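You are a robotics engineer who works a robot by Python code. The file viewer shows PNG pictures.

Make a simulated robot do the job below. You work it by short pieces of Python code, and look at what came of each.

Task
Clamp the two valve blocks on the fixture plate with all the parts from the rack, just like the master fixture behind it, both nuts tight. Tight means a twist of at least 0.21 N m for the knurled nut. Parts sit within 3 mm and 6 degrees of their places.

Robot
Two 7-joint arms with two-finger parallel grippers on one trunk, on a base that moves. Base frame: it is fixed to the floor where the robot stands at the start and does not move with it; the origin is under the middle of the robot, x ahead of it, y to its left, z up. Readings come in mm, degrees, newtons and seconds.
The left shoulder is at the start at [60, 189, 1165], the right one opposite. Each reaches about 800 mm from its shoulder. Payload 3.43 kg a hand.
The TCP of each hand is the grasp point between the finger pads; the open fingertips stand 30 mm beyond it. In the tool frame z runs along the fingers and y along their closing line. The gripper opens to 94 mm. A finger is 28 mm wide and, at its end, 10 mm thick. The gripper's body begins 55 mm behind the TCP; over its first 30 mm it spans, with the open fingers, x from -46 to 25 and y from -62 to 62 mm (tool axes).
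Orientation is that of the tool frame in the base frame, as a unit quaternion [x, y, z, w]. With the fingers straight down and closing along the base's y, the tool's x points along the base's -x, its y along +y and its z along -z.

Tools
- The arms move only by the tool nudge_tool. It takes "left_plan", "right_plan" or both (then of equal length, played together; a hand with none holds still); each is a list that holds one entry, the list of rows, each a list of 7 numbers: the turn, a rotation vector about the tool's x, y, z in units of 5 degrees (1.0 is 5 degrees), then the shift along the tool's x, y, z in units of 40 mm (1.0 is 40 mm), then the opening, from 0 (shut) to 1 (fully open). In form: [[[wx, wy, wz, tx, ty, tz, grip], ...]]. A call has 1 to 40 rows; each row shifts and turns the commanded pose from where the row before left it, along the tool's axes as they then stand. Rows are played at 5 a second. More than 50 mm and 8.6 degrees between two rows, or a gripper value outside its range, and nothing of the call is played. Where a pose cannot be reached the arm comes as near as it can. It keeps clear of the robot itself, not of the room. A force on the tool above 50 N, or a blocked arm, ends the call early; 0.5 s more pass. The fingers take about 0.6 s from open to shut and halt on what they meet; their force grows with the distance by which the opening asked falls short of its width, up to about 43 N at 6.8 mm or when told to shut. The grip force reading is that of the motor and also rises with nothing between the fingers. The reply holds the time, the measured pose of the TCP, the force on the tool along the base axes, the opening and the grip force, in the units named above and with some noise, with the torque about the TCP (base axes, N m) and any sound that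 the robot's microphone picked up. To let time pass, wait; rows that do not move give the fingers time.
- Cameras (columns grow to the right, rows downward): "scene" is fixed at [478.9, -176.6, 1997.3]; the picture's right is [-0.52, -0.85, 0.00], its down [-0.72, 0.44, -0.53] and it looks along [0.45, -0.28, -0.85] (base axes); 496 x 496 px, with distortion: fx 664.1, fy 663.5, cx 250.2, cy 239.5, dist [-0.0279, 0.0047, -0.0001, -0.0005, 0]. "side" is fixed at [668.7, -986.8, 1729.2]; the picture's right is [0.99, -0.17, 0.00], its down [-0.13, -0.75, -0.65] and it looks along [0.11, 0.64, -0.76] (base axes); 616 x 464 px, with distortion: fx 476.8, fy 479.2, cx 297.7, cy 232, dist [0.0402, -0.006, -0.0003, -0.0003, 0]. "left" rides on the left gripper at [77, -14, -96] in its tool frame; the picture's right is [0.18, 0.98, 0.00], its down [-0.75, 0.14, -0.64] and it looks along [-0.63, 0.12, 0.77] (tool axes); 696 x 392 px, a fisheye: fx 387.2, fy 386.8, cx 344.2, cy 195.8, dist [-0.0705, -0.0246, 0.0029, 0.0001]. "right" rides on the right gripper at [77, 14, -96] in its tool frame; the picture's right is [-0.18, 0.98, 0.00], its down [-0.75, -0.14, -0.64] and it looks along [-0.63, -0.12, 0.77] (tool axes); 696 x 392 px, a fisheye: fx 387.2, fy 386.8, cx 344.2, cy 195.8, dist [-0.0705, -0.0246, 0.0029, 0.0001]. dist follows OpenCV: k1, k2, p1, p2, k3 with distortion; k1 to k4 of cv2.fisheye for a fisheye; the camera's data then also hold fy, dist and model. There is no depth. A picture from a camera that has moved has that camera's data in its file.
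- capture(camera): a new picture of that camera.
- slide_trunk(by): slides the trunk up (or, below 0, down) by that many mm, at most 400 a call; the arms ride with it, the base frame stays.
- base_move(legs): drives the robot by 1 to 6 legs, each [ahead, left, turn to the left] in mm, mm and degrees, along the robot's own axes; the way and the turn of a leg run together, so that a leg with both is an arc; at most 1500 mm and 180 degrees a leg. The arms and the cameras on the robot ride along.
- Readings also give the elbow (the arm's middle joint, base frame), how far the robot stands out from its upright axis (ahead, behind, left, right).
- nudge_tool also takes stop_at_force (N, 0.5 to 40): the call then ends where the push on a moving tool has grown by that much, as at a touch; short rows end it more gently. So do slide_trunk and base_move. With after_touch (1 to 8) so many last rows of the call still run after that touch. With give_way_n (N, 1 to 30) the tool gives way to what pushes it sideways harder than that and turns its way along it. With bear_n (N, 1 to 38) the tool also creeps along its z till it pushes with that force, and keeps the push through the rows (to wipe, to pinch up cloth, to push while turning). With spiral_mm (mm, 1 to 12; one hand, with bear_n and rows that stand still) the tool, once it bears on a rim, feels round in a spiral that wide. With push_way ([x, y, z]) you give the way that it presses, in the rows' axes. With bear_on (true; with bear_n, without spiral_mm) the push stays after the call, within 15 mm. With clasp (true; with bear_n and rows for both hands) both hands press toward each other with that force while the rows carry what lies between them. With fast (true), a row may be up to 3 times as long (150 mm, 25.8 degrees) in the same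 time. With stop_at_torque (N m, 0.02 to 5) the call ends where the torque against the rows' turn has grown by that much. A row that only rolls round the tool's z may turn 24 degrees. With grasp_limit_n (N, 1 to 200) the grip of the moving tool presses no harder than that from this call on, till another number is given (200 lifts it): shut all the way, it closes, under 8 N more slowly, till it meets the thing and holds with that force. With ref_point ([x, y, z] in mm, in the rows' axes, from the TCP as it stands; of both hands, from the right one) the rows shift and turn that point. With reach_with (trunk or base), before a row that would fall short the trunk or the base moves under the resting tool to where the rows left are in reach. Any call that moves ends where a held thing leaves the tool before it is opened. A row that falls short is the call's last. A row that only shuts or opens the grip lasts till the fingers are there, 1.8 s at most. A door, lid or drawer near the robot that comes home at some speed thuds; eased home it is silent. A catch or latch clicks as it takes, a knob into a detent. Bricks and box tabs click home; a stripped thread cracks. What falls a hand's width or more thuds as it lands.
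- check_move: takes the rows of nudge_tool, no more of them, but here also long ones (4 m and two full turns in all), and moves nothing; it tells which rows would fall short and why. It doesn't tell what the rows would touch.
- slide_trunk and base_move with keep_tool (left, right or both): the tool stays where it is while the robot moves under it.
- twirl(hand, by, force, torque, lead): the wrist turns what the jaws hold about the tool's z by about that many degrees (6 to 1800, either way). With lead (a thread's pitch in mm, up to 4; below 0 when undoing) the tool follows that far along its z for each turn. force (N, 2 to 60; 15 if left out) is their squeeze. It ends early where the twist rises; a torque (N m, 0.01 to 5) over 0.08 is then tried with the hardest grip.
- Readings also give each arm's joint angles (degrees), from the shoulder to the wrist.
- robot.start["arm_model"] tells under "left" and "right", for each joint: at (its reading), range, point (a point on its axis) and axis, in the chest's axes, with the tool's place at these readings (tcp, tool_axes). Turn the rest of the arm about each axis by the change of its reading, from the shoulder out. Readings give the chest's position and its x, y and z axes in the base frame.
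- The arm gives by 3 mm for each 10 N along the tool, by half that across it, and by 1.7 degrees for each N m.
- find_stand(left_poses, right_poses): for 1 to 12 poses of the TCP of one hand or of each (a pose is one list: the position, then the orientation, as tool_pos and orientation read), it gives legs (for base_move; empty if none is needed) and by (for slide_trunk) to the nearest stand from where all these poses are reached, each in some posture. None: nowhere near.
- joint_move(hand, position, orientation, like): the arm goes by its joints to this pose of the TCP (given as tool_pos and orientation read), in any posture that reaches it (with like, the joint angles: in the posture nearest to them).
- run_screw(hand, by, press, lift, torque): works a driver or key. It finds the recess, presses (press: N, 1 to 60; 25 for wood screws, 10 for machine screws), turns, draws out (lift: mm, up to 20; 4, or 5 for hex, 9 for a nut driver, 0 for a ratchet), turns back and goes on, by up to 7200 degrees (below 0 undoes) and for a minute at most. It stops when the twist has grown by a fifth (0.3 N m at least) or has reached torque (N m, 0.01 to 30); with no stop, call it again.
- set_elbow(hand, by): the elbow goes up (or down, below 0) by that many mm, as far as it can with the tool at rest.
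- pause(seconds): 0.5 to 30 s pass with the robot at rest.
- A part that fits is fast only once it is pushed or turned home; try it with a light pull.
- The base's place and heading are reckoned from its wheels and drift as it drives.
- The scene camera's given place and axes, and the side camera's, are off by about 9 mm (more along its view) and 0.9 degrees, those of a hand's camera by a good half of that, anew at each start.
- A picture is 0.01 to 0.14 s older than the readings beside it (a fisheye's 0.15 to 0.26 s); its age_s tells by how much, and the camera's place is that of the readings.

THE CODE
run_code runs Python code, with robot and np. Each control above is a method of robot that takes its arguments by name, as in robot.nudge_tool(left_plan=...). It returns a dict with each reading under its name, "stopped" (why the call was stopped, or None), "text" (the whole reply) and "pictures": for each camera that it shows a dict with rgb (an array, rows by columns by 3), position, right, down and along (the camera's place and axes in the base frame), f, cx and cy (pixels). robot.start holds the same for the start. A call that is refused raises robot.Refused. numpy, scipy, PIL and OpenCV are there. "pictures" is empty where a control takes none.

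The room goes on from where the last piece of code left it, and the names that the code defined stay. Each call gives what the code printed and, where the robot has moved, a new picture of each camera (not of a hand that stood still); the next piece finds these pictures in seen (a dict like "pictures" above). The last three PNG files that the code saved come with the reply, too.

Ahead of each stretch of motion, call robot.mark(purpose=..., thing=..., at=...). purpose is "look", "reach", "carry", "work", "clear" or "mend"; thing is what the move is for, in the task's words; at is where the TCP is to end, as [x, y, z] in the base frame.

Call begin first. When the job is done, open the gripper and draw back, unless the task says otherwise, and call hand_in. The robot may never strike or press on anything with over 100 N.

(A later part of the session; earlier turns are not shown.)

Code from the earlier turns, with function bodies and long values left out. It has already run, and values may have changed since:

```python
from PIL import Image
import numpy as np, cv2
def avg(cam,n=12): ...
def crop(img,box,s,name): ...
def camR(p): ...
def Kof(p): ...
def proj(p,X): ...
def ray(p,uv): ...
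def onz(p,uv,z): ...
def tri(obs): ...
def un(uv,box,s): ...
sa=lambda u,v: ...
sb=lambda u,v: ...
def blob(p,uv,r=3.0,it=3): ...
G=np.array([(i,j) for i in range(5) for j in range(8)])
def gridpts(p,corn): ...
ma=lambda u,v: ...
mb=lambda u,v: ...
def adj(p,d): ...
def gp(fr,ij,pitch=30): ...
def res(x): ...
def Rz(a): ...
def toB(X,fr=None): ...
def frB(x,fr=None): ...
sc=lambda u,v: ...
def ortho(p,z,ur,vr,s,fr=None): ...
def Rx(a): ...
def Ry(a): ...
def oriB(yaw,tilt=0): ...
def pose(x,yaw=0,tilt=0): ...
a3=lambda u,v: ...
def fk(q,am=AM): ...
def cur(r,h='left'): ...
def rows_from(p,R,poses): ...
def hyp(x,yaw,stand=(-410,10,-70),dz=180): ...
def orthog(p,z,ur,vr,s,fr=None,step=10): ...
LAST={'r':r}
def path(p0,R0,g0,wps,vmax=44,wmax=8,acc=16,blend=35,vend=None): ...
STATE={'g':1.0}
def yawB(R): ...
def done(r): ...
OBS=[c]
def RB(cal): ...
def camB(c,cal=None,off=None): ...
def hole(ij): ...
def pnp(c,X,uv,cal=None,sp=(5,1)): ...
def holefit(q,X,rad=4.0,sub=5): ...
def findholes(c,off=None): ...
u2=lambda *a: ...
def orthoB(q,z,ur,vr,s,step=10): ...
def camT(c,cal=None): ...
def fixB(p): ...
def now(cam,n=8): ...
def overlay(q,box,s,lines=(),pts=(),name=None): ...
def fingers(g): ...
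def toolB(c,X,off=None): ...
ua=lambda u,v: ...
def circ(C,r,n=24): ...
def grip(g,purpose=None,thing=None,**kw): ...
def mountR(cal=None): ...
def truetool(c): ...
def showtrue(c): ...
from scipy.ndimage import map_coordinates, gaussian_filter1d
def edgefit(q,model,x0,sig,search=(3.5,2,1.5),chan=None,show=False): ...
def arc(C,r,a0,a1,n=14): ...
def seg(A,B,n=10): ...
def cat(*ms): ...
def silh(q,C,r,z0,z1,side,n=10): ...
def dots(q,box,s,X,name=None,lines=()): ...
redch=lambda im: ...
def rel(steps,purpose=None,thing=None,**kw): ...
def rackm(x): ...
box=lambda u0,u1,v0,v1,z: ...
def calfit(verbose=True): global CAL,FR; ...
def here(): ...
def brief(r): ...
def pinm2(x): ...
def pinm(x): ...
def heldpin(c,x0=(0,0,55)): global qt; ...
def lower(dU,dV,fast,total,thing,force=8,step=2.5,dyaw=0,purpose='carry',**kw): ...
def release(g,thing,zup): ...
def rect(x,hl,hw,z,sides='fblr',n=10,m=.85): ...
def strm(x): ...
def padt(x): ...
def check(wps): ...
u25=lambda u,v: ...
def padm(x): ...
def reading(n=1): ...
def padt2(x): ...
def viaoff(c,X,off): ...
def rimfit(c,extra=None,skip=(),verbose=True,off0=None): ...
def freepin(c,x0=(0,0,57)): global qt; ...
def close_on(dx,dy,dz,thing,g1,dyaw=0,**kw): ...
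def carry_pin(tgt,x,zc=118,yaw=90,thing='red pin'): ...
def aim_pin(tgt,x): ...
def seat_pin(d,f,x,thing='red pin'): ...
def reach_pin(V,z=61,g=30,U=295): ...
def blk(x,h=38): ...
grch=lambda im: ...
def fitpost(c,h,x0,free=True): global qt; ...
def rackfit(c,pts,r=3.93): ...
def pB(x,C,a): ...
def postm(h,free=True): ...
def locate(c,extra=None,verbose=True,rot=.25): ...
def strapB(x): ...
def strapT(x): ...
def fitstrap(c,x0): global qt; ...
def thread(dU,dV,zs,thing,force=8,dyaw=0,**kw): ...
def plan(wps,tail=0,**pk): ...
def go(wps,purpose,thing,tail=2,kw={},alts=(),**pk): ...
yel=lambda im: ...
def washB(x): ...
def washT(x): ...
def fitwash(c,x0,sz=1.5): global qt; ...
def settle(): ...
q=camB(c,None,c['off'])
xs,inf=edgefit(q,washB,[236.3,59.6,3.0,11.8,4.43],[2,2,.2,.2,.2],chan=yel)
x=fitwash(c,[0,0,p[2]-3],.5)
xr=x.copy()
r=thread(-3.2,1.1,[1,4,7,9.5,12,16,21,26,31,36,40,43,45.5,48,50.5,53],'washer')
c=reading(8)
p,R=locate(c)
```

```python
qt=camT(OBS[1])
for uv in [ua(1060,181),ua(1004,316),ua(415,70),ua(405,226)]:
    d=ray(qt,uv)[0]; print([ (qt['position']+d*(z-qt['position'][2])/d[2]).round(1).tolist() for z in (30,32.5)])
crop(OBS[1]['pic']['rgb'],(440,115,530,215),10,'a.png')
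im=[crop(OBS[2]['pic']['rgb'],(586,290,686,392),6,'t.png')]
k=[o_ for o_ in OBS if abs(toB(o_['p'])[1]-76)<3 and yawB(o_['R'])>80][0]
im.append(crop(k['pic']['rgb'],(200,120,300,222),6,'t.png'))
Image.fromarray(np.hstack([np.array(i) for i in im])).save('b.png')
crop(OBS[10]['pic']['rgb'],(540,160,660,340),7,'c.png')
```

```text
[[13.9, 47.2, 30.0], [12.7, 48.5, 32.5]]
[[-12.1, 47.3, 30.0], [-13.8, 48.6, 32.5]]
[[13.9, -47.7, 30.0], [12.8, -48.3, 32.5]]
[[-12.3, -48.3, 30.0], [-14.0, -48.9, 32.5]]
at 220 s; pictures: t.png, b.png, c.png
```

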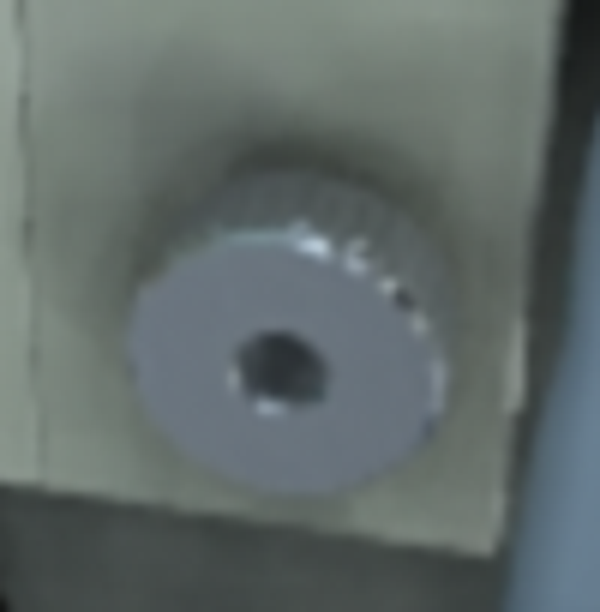

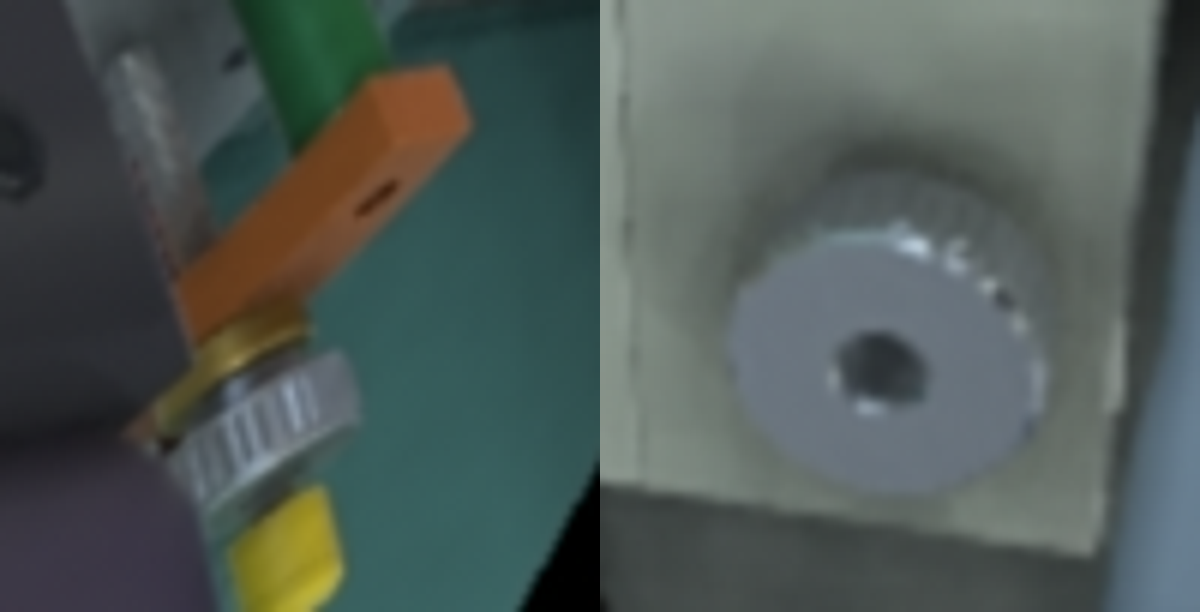

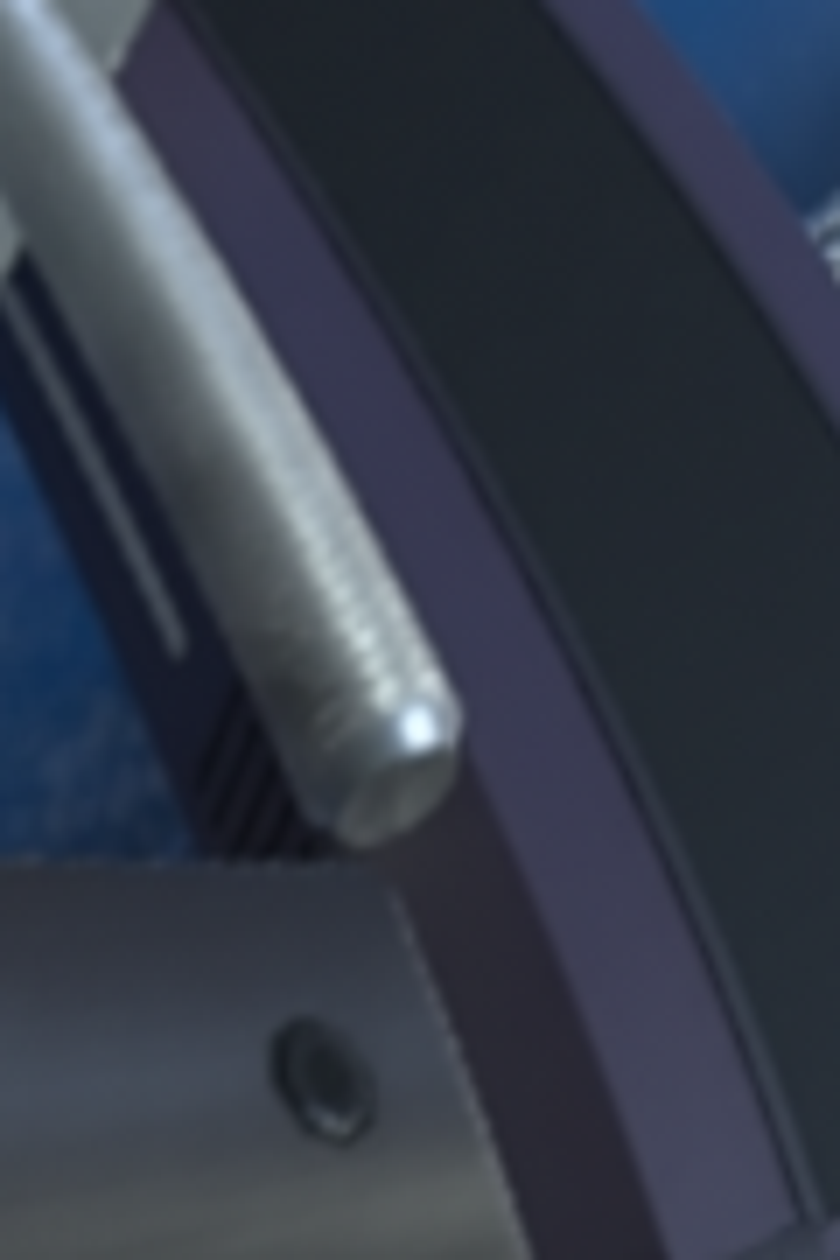

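```python
o_=OBS[10]; q=camB(o_,None,o_.get('off')); g=o_['pic']['rgb'].astype(float).mean(2)
zz=np.arange(78,94,.05); dcam=q['position'][:2]-[-30,-75]; a0=np.arctan2(dcam[1],dcam[0])
for da in (-.6,-.3,0,.3,.6):
    uv=proj(q,np.c_[np.full_like(zz,-30+4*np.cos(a0+da)),np.full_like(zz,-75+4*np.sin(a0+da)),zz]); s=map_coordinates(g,[uv[:,1],uv[:,0]],order=3); s=(s-gaussian_filter1d(s,20))*np.hanning(len(s))
    per=np.arange(.7,3,.01); A=[abs((s*np.exp(2j*np.pi*zz/P_)).sum()) for P_ in per]; print(da,per[np.argmax(A)].round(2),round(max(A)))
p,y=release(36,'washer',128)
end=[([110,136,88],90,42),([110,136,58],90,42)]
r=go([([p[0],p[1],130],0,36),([40,108,126],45,42)]+end,'reach','knurled nut',blend=20,alts=[[([p[0],p[1],130],0,36),([20,100,128],70,42)]+end,[([p[0],p[1],130],0,36),([100,132,110],10,42)]+end])
c=reading(8); p,R=locate(c); q=camB(c,None,c['off'])
overlay(q,(270,30,470,200),6.5,[circ((110.3,136.8,13.3),15),circ((110.3,136.8,13.3),4),circ((110.3,136.8,3.3),15)],name='a.png')
```

```text
-0.6 1.25 274
-0.3 1.23 305
0 1.59 70
0.3 1.23 87
0.6 2.6 91
t 221.3 F [-0.7  0.4  0.3] T [0.0, 0.02, 0.0] gap 36.8 gf 0.1 chest z 1346.0
    cam-derived B [-31.41  75.62  78.84] yaw -0.08 lean [-0.14 -0.25]
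t 225.2 F [ 0.1 -0.3  0.8] T [-0.02, -0.01, 0.02] gap 41.6 gf 0.1 chest z 1346.0
    cam-derived B [108.69 134.55  56.55] yaw 89.84 lean [ 0.1  -0.01]
    q [91.5, 71.1, 6.3, 102.1, 13.4, 0.5, 55.8] rows 19
rims 5 off [ 0.16  0.59  0.81 -0.08  0.02 -0.05] {'n': 50, 'of': 60, 'mad': 0.27, 'sd': array([0.28, 0.46, 0.18, 0.16, 0.06, 0.04])}
true B [108.96 135.    57.2 ] yaw 89.78 lean [ 0.02 -0.07]
at 225 s; pictures: scene, left, side, a.png
```

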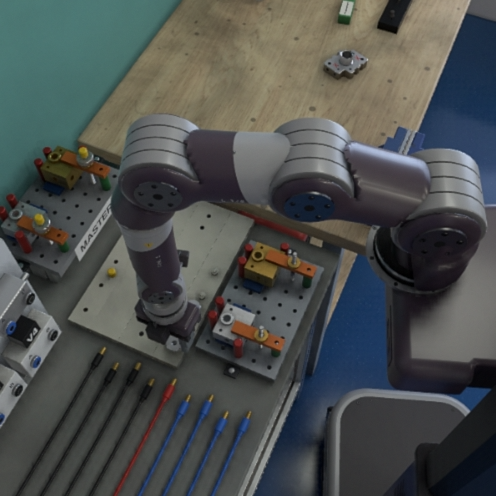

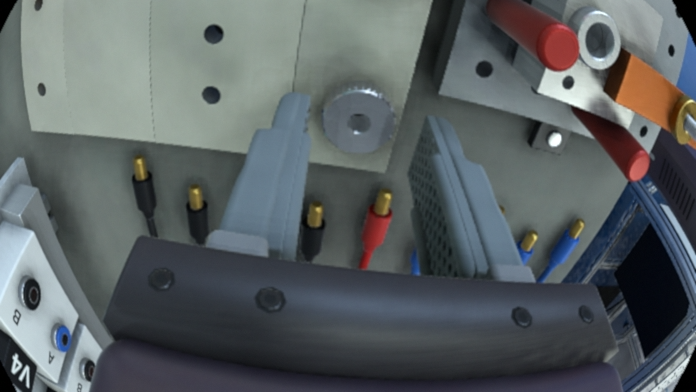

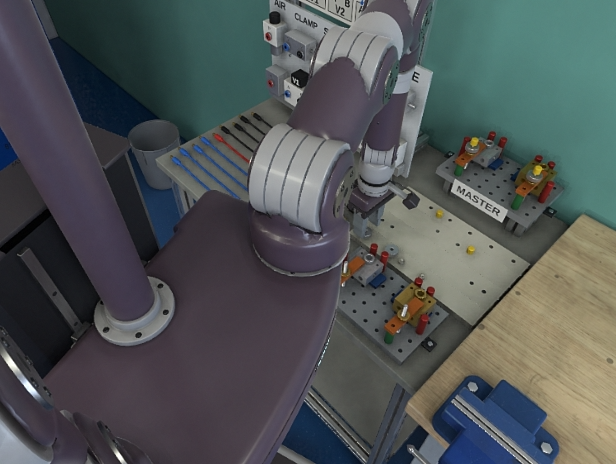

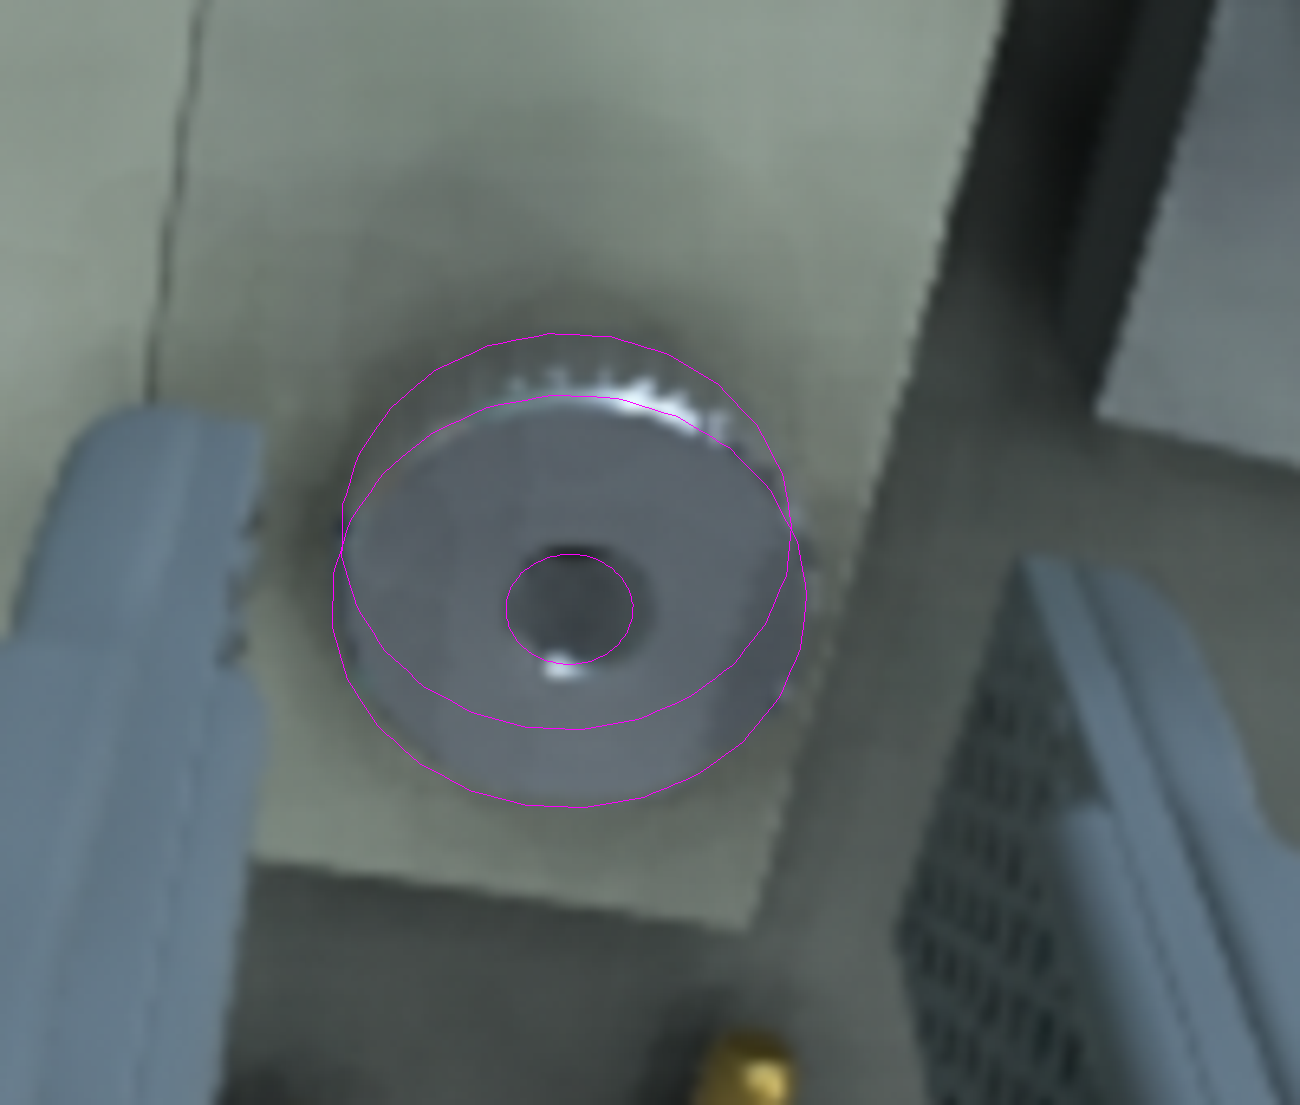

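```python
r=lower(.8,1.7,18,22,'knurled nut',force=5,step=2,purpose='reach')
def nutT(x): return cat(arc((x[0],x[1],x[2]),4.5,0,330,12),arc((x[0],x[1],x[2]+.6),14.9,120,240,12),arc((x[0],x[1],x[2]),14.2,-50,50,10))
def shownut(c,x,name='a.png'):
    overlay(camT(c),(270,50,470,220),6.5,[circ(x,14.9),circ(x,4.5),circ((x[0],x[1],x[2]+10),15)],name=name)
c=reading(8); p,R=locate(c); x=(np.array([109.8,136.6,13.3])-p)@R; print(x.round(2)); shownut(c,x)
```

```text
t 226.9 F [ 0.5  0.2 -0.3] T [0.02, -0.01, -0.01] gap 41.6 gf 0.0 chest z 1346.0
    cam-derived B [111.38 135.4   36.01] yaw 89.85 lean [-0.02 -0.07]
rims 6 off [ 0.85  2.03 -0.07 -0.03  0.2  -0.02] {'n': 54, 'of': 69, 'mad': 0.22, 'sd': array([0.18, 0.33, 0.12, 0.13, 0.04, 0.03])}
true B [111.96 137.37  35.9 ] yaw 89.83 lean [-0.29 -0.08]
[ 0.75  2.05 22.61]
at 227 s; pictures: scene, left, side, a.png
```

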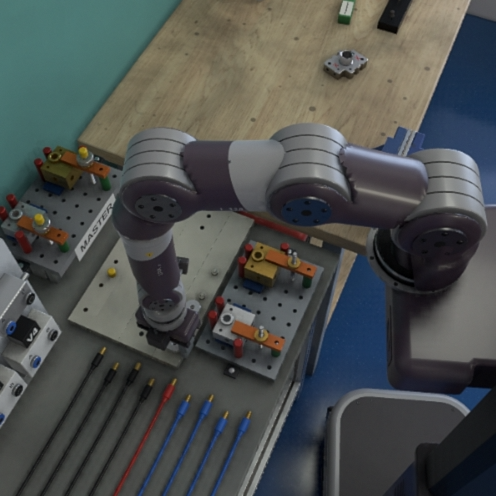

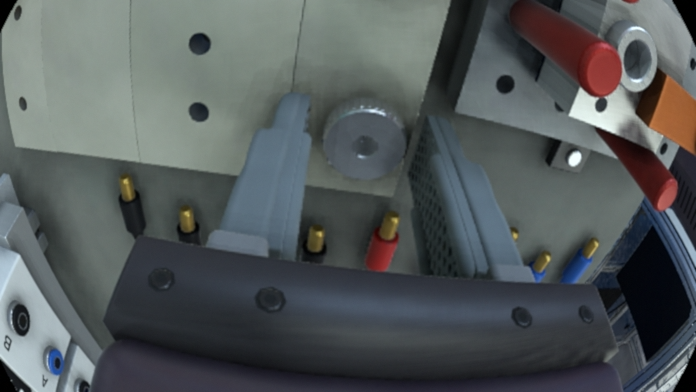

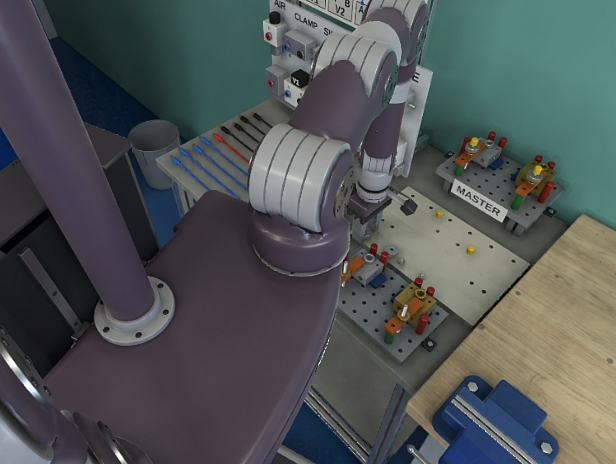

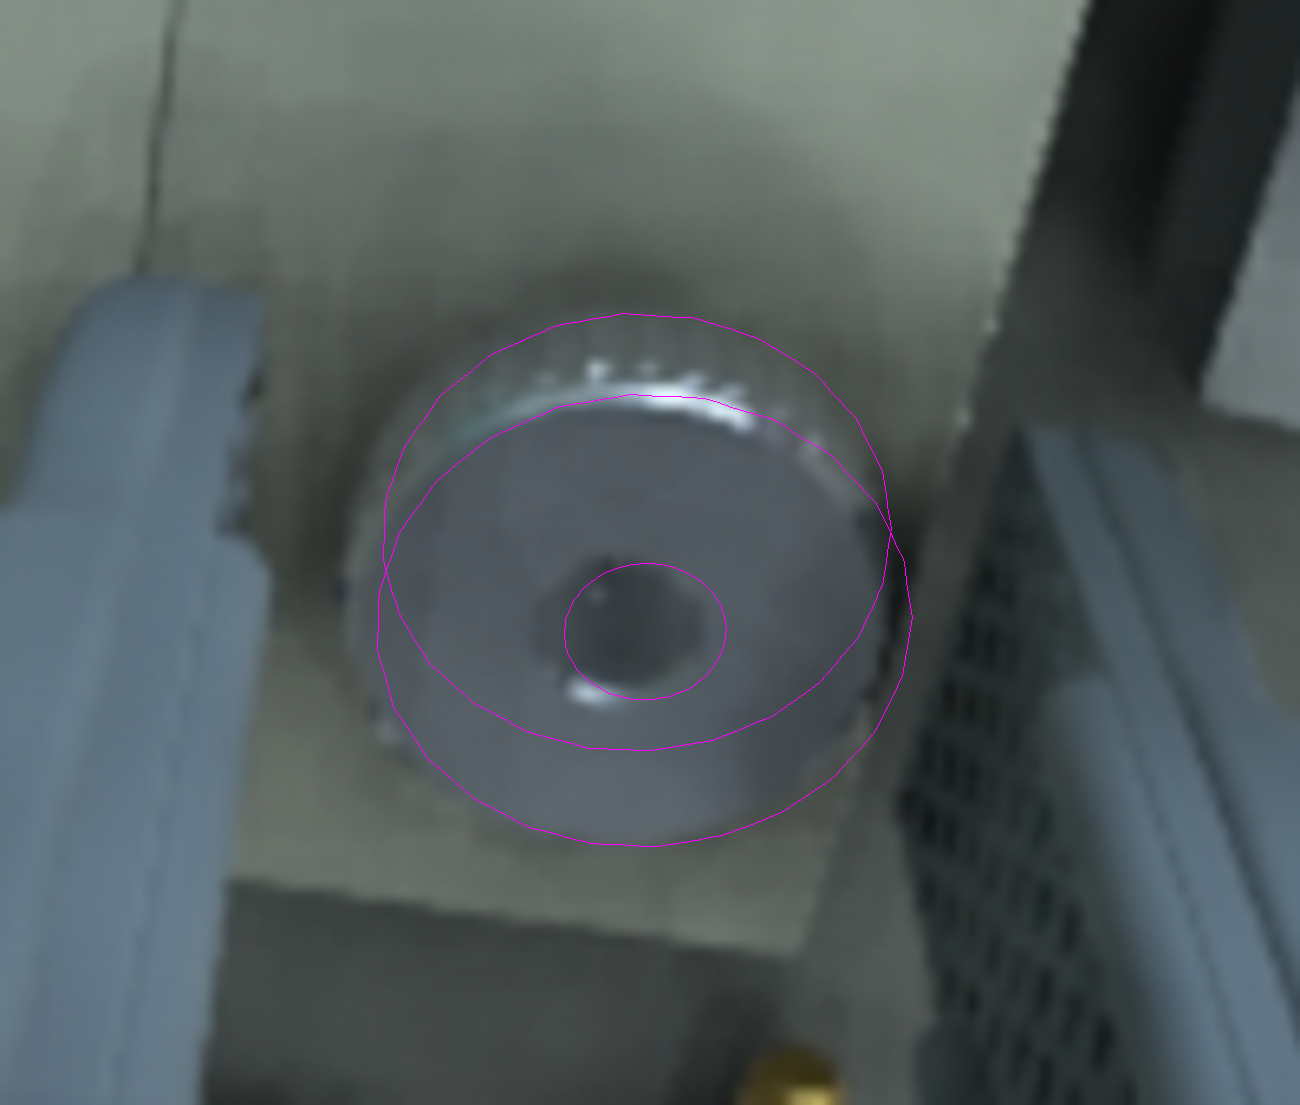

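```python
r=close_on(.8,.3,0,'knurled nut',36)
c=reading(12); p,R=locate(c); qt=camT(c)
x,inf=edgefit(qt,nutT,[0,0,p[2]-13.3],[2,1,.3],search=(4,2,1.5)); print(x.round(2),inf); shownut(c,x)
```

```text
t 228.1 F [0.3 0.4 0.2] T [0.02, 0.0, 0.01] gap 28.7 gf 43.4 chest z 1346.0
    cam-derived B [110.49 135.06  35.7 ] yaw 89.85 lean [-0.08 -0.09]
rims 6 off [-1.07  1.6   0.21 -0.1  -0.1  -0.14] {'n': 55, 'of': 69, 'mad': 0.31, 'sd': array([0.22, 0.35, 0.13, 0.14, 0.05, 0.03])}
true B [109.8  136.52  35.67] yaw 89.71 lean [-0.05 -0.17]
[-0.09 -0.13 22.77] {'n': 19, 'of': 34, 'mad': 0.48, 'sd': array([0.26, 0.14, 0.45])}
at 228 s; pictures: scene, left, side, a.png
```

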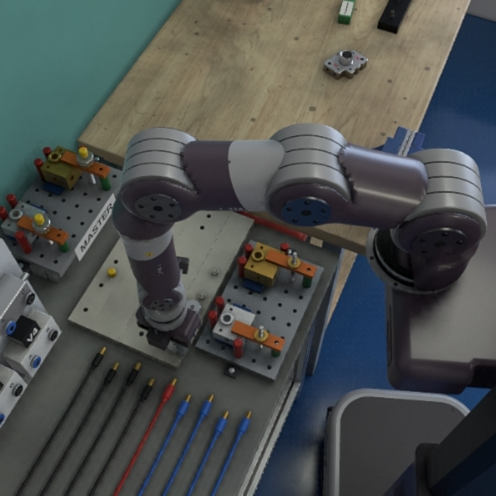

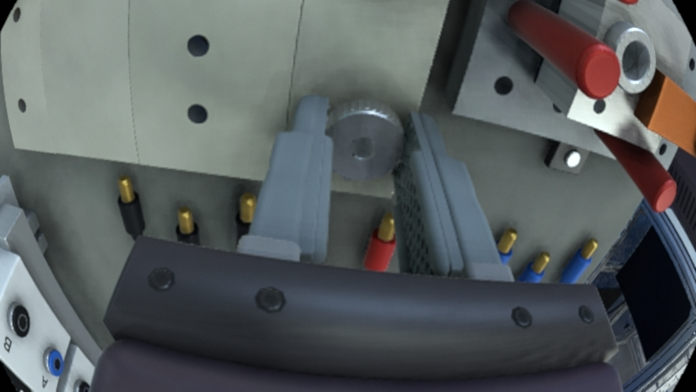

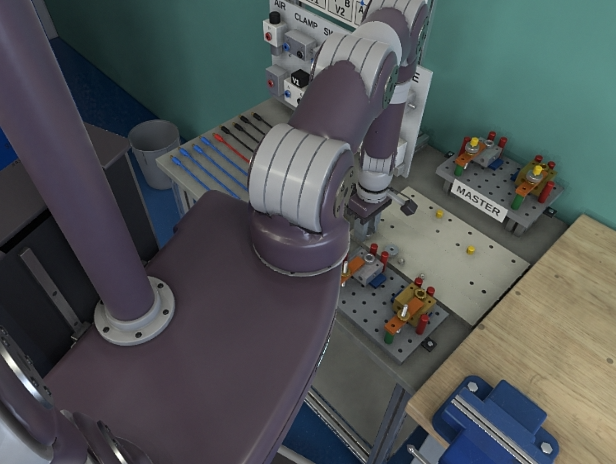

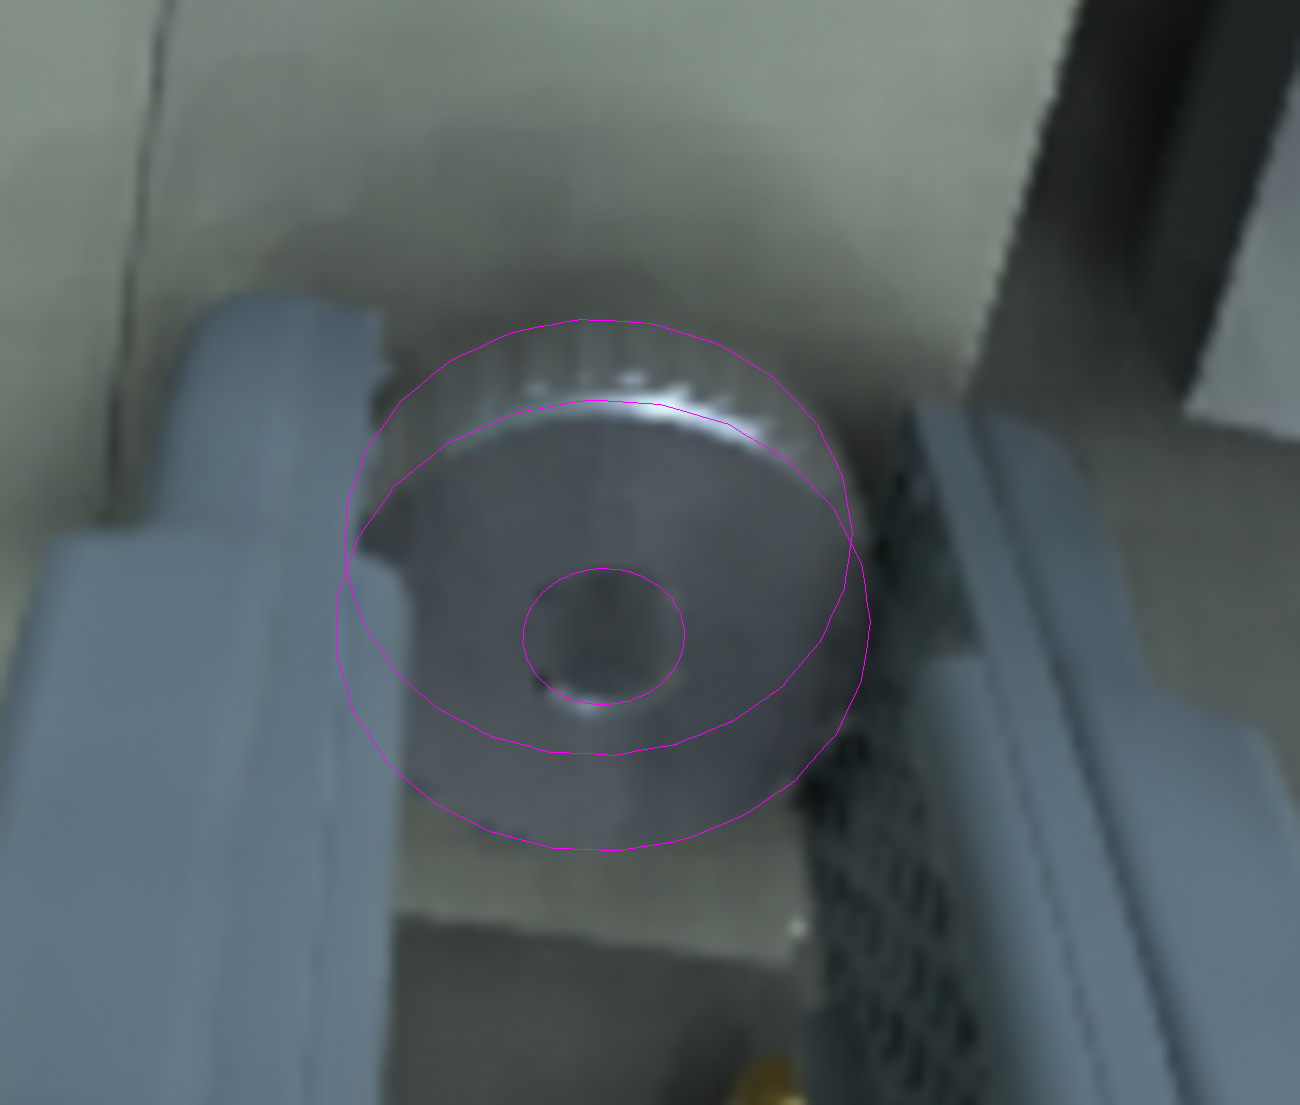

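```python
xn=x.copy(); xn[2]=37.9; p,y=here()
end=[([-30,75,137],172,0),([-30,75,128],172,0)]
r=go([([p[0],p[1],105],90,0),([40,105,136],115,0)]+end,'carry','knurled nut',blend=25,alts=[[([p[0],p[1],105],90,0),([30,100,136],100,0)]+end])
print([l for l in r['text'].split('\n') if 'allow a turn' in l])
c=reading(10); p,R=locate(c); print('nut mouth',(p+R@xn).round(2))
overlay(camB(c,None,c.get('off')),(100,0,620,280),2.6,[circ(hole(g),4) for g in G]+[circ((-30,75,84),2.9),circ((-30,75,52),12),p+circ((0,0,22.6),14.9)@R.T],name='b.png')
```

```text
t 231.8 F [-0.9 -0.  -0.7] T [0.02, -0.03, 0.0] gap 28.7 gf 43.2 chest z 1347.3
    cam-derived B [-29.    74.46 126.92] yaw 171.78 lean [0.05 0.2 ]
    q [89.5, 52.5, 21.0, 133.1, 0.3, -26.8, 152.8] rows 18
["left joints allow a turn about the tool's z of: [320.0, -10.0]"]
rims 11 off [-0.3   1.92 -0.54 -0.1   0.12 -0.1 ] {'n': 132, 'of': 132, 'mad': 0.14, 'sd': array([0.67, 0.62, 0.37, 0.14, 0.17, 0.06])}
true B [-29.36  76.29 126.61] yaw 171.68 lean [-0.13  0.12]
nut mouth [-29.52  76.51  88.71]
at 232 s; pictures: scene, left, side, b.png
```

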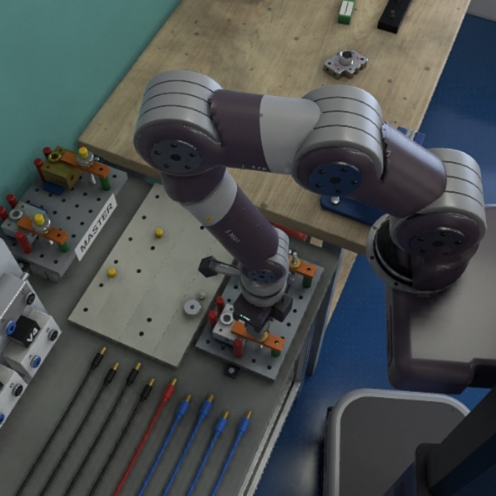

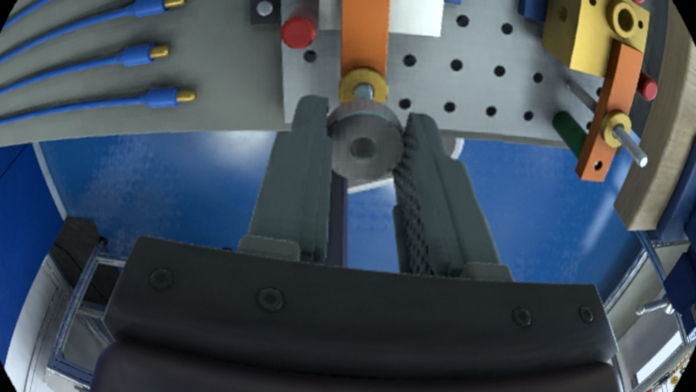

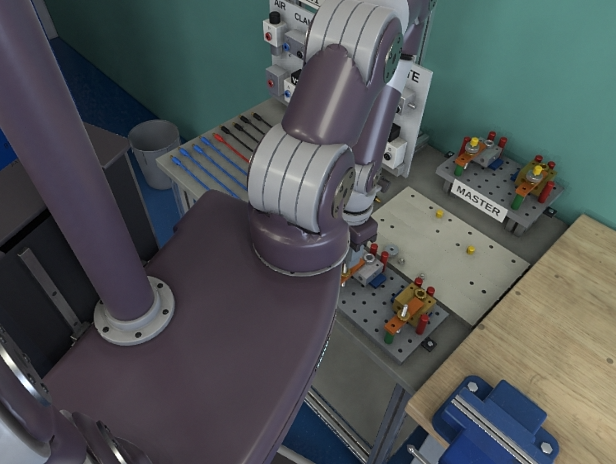

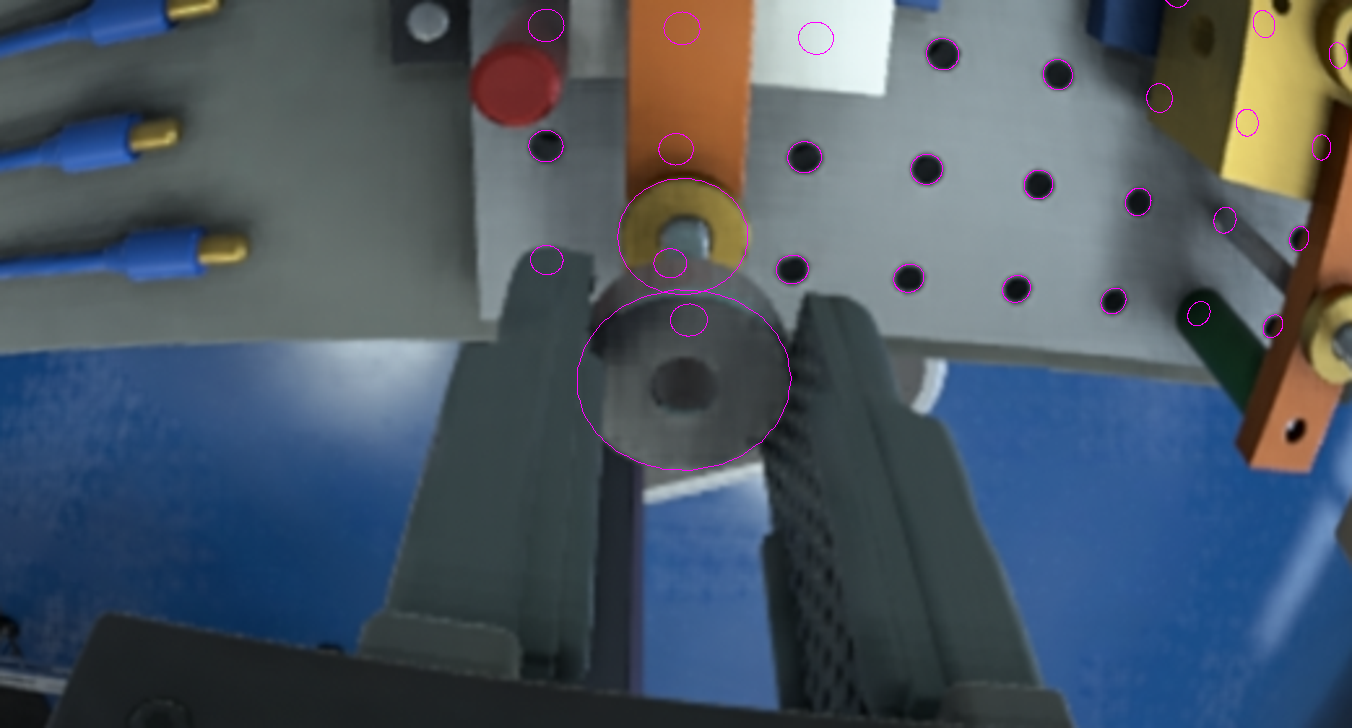

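```python
r=thread(-.5,-1.5,[.5,2,3.5,5,6.5,8,9.5,11,12.5],'knurled nut',force=5)
c=reading(10); p,R=locate(c); print('nut mouth',(p+R@xn).round(2))
```

```text
t 233.9 F [-0.7 -0.4 -0.9] T [-0.01, -0.01, 0.0] gap 28.7 gf 42.4 chest z 1347.3
    cam-derived B [-30.97  73.09 114.61] yaw 171.71 lean [0.2  0.23]
rims 13 off [ 0.98  1.64  1.19 -0.04  0.22 -0.14] {'n': 149, 'of': 149, 'mad': 0.14, 'sd': array([0.59, 0.4 , 0.34, 0.1 , 0.15, 0.05])}
true B [-30.24  74.79 116.15] yaw 171.57 lean [-0.09  0.22]
nut mouth [-30.37  75.08  78.26]
at 234 s; pictures: scene, left, side
```

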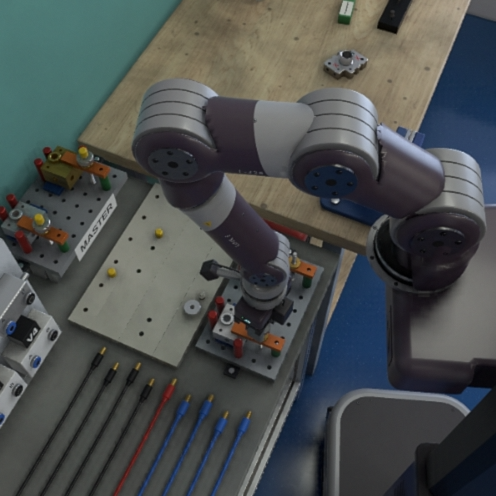

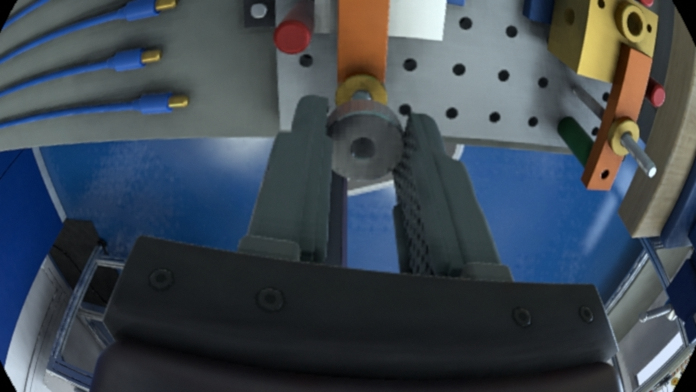

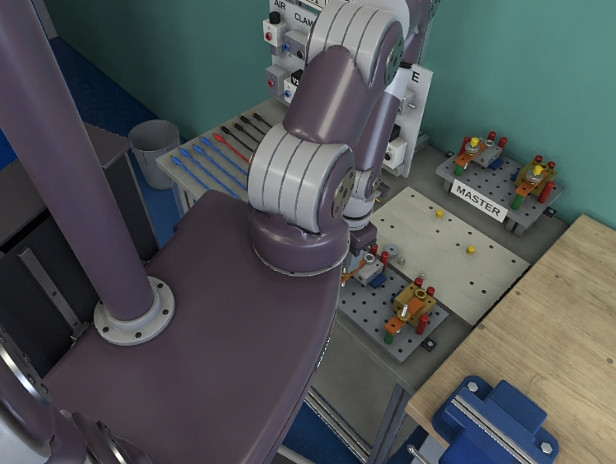

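```python
print(here(), STATE)
print(LAST['r']['text'])
```

```text
(array([-30.96906782,  73.0852473 , 114.61386001]), np.float64(171.7110488964962)) {'g': 0.0}
clock: 233.9
left_tool_pos: [868.3, -445.2, 979.4]
left_orientation: [0.976, 0.219, 0.001, -0.001]
left_force: [-0.4, -0.7, -0.9]
left_wrist_torque: [-0.01, -0.01, 0.0]
left_finger_gap: 28.7
left_grasp_force: 42.4
left_joint angles: [89.2, 54.8, 21.9, 131.2, 0.3, -28.2, 153.1]
left_elbow: [925.3, -374.6, 1442.3]
right_tool_pos: [664.4, -1121.2, 1247.9]
right_orientation: [0.319, 0.948, 0.001, -0.002]
right_force: [0.1, 0.8, -1.0]
right_wrist_torque: [0.01, -0.01, 0.0]
right_finger_gap: 93.9
right_grasp_force: 0.0
right_joint angles: [19.3, -1.2, 16.9, 127.6, 0.0, 36.7, -19.3]
right_elbow: [560.6, -964.0, 1650.7]
left joints allow a turn about the tool's z of: [320.0, -10.0]
trunk travel left (down, up): [-919.0, 71.0]
robot x, y, heading: [584.3, -717.4, -37.3]
stands out: [360.0, 261.0, 545.0, 336.0]
chest position: [586.5, -716.8, 1347.3]
chest axes: [[0.7966, -0.6045, -0.0001], [0.6045, 0.7966, -0.001], [0.0006, 0.0007, 1.0]]
at 234 s; pictures: none, as the robot has not moved
```

```python
from PIL import Image
c=reading(4); p,R=locate(c); print(p)
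Image.fromarray(c['pic']['rgb']).resize((1392,784),Image.LANCZOS).save('a.png')
s=now('side'); Image.fromarray(s['rgb']).resize((1232,928),Image.LANCZOS).save('b.png')
```

```text
rims 13 off [ 1.    1.62  1.19 -0.03  0.23 -0.14] {'n': 149, 'of': 149, 'mad': 0.13, 'sd': array([0.59, 0.4 , 0.34, 0.1 , 0.15, 0.05])}
true B [-30.23  74.78 116.16] yaw 171.57 lean [-0.09  0.22]
[-30.22663829  74.78333542 116.16078806]
at 234 s; pictures: a.png, b.png
```

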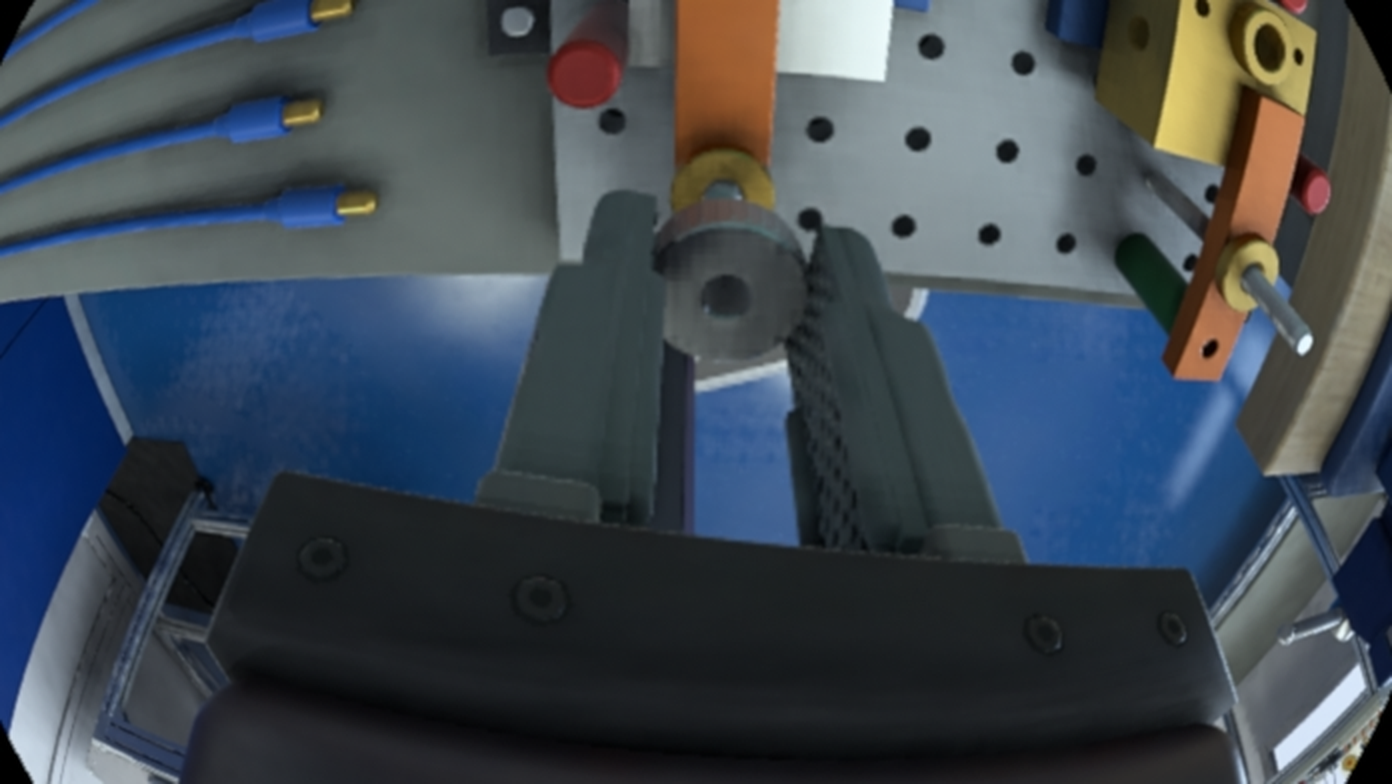

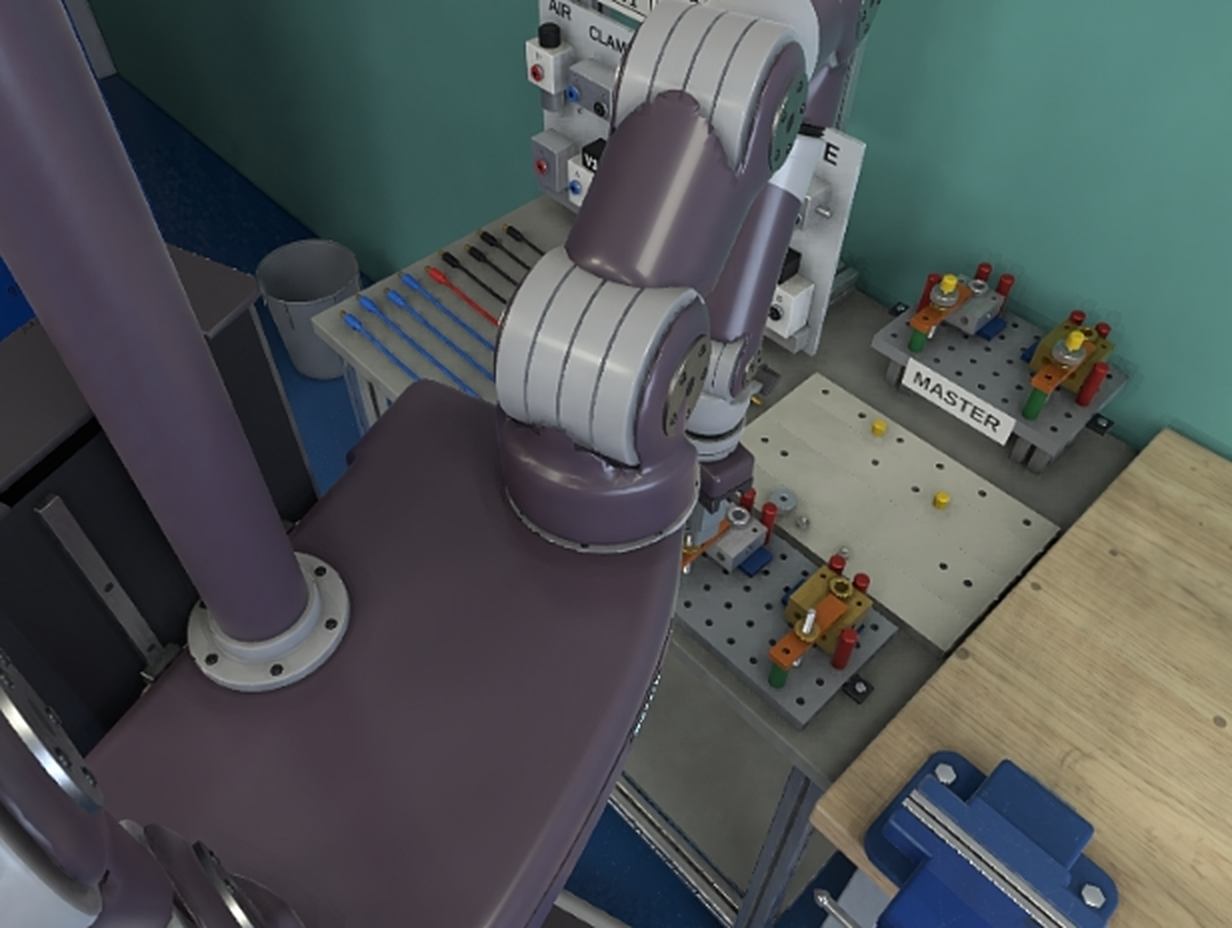

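```python
r=thread(0.1,0.1,list(np.arange(1.5,28.6,1.5)),'knurled nut',force=4)
c=reading(4); p,R=locate(c); print(p, 'mouth',p[2]-37.9)
Image.fromarray(c['pic']['rgb']).resize((1392,784),Image.LANCZOS).save('a.png')
```

```text
t 237.3 F [-0.5  0.2  0.4] T [0.05, -0.01, 0.02] gap 28.6 gf 43.2 chest z 1347.3
    ["stopped in row 15 (left hand): the force on the tool changed by as much as was asked; the commanded pose now lies on the row's line, as far along as the tool got"]
    cam-derived B [-29.62  73.78  95.09] yaw 171.72 lean [-0.    0.11]
rims 12 off [-0.78  0.99 -0.26 -0.01 -0.09 -0.07] {'n': 142, 'of': 142, 'mad': 0.13, 'sd': array([0.49, 0.31, 0.29, 0.08, 0.14, 0.05])}
true B [-30.15  74.8   94.79] yaw 171.65 lean [0.02 0.12]
[-30.15184943  74.80023959  94.7858713 ] mouth 56.88587130403781
at 237 s; pictures: scene, left, side, a.png
```

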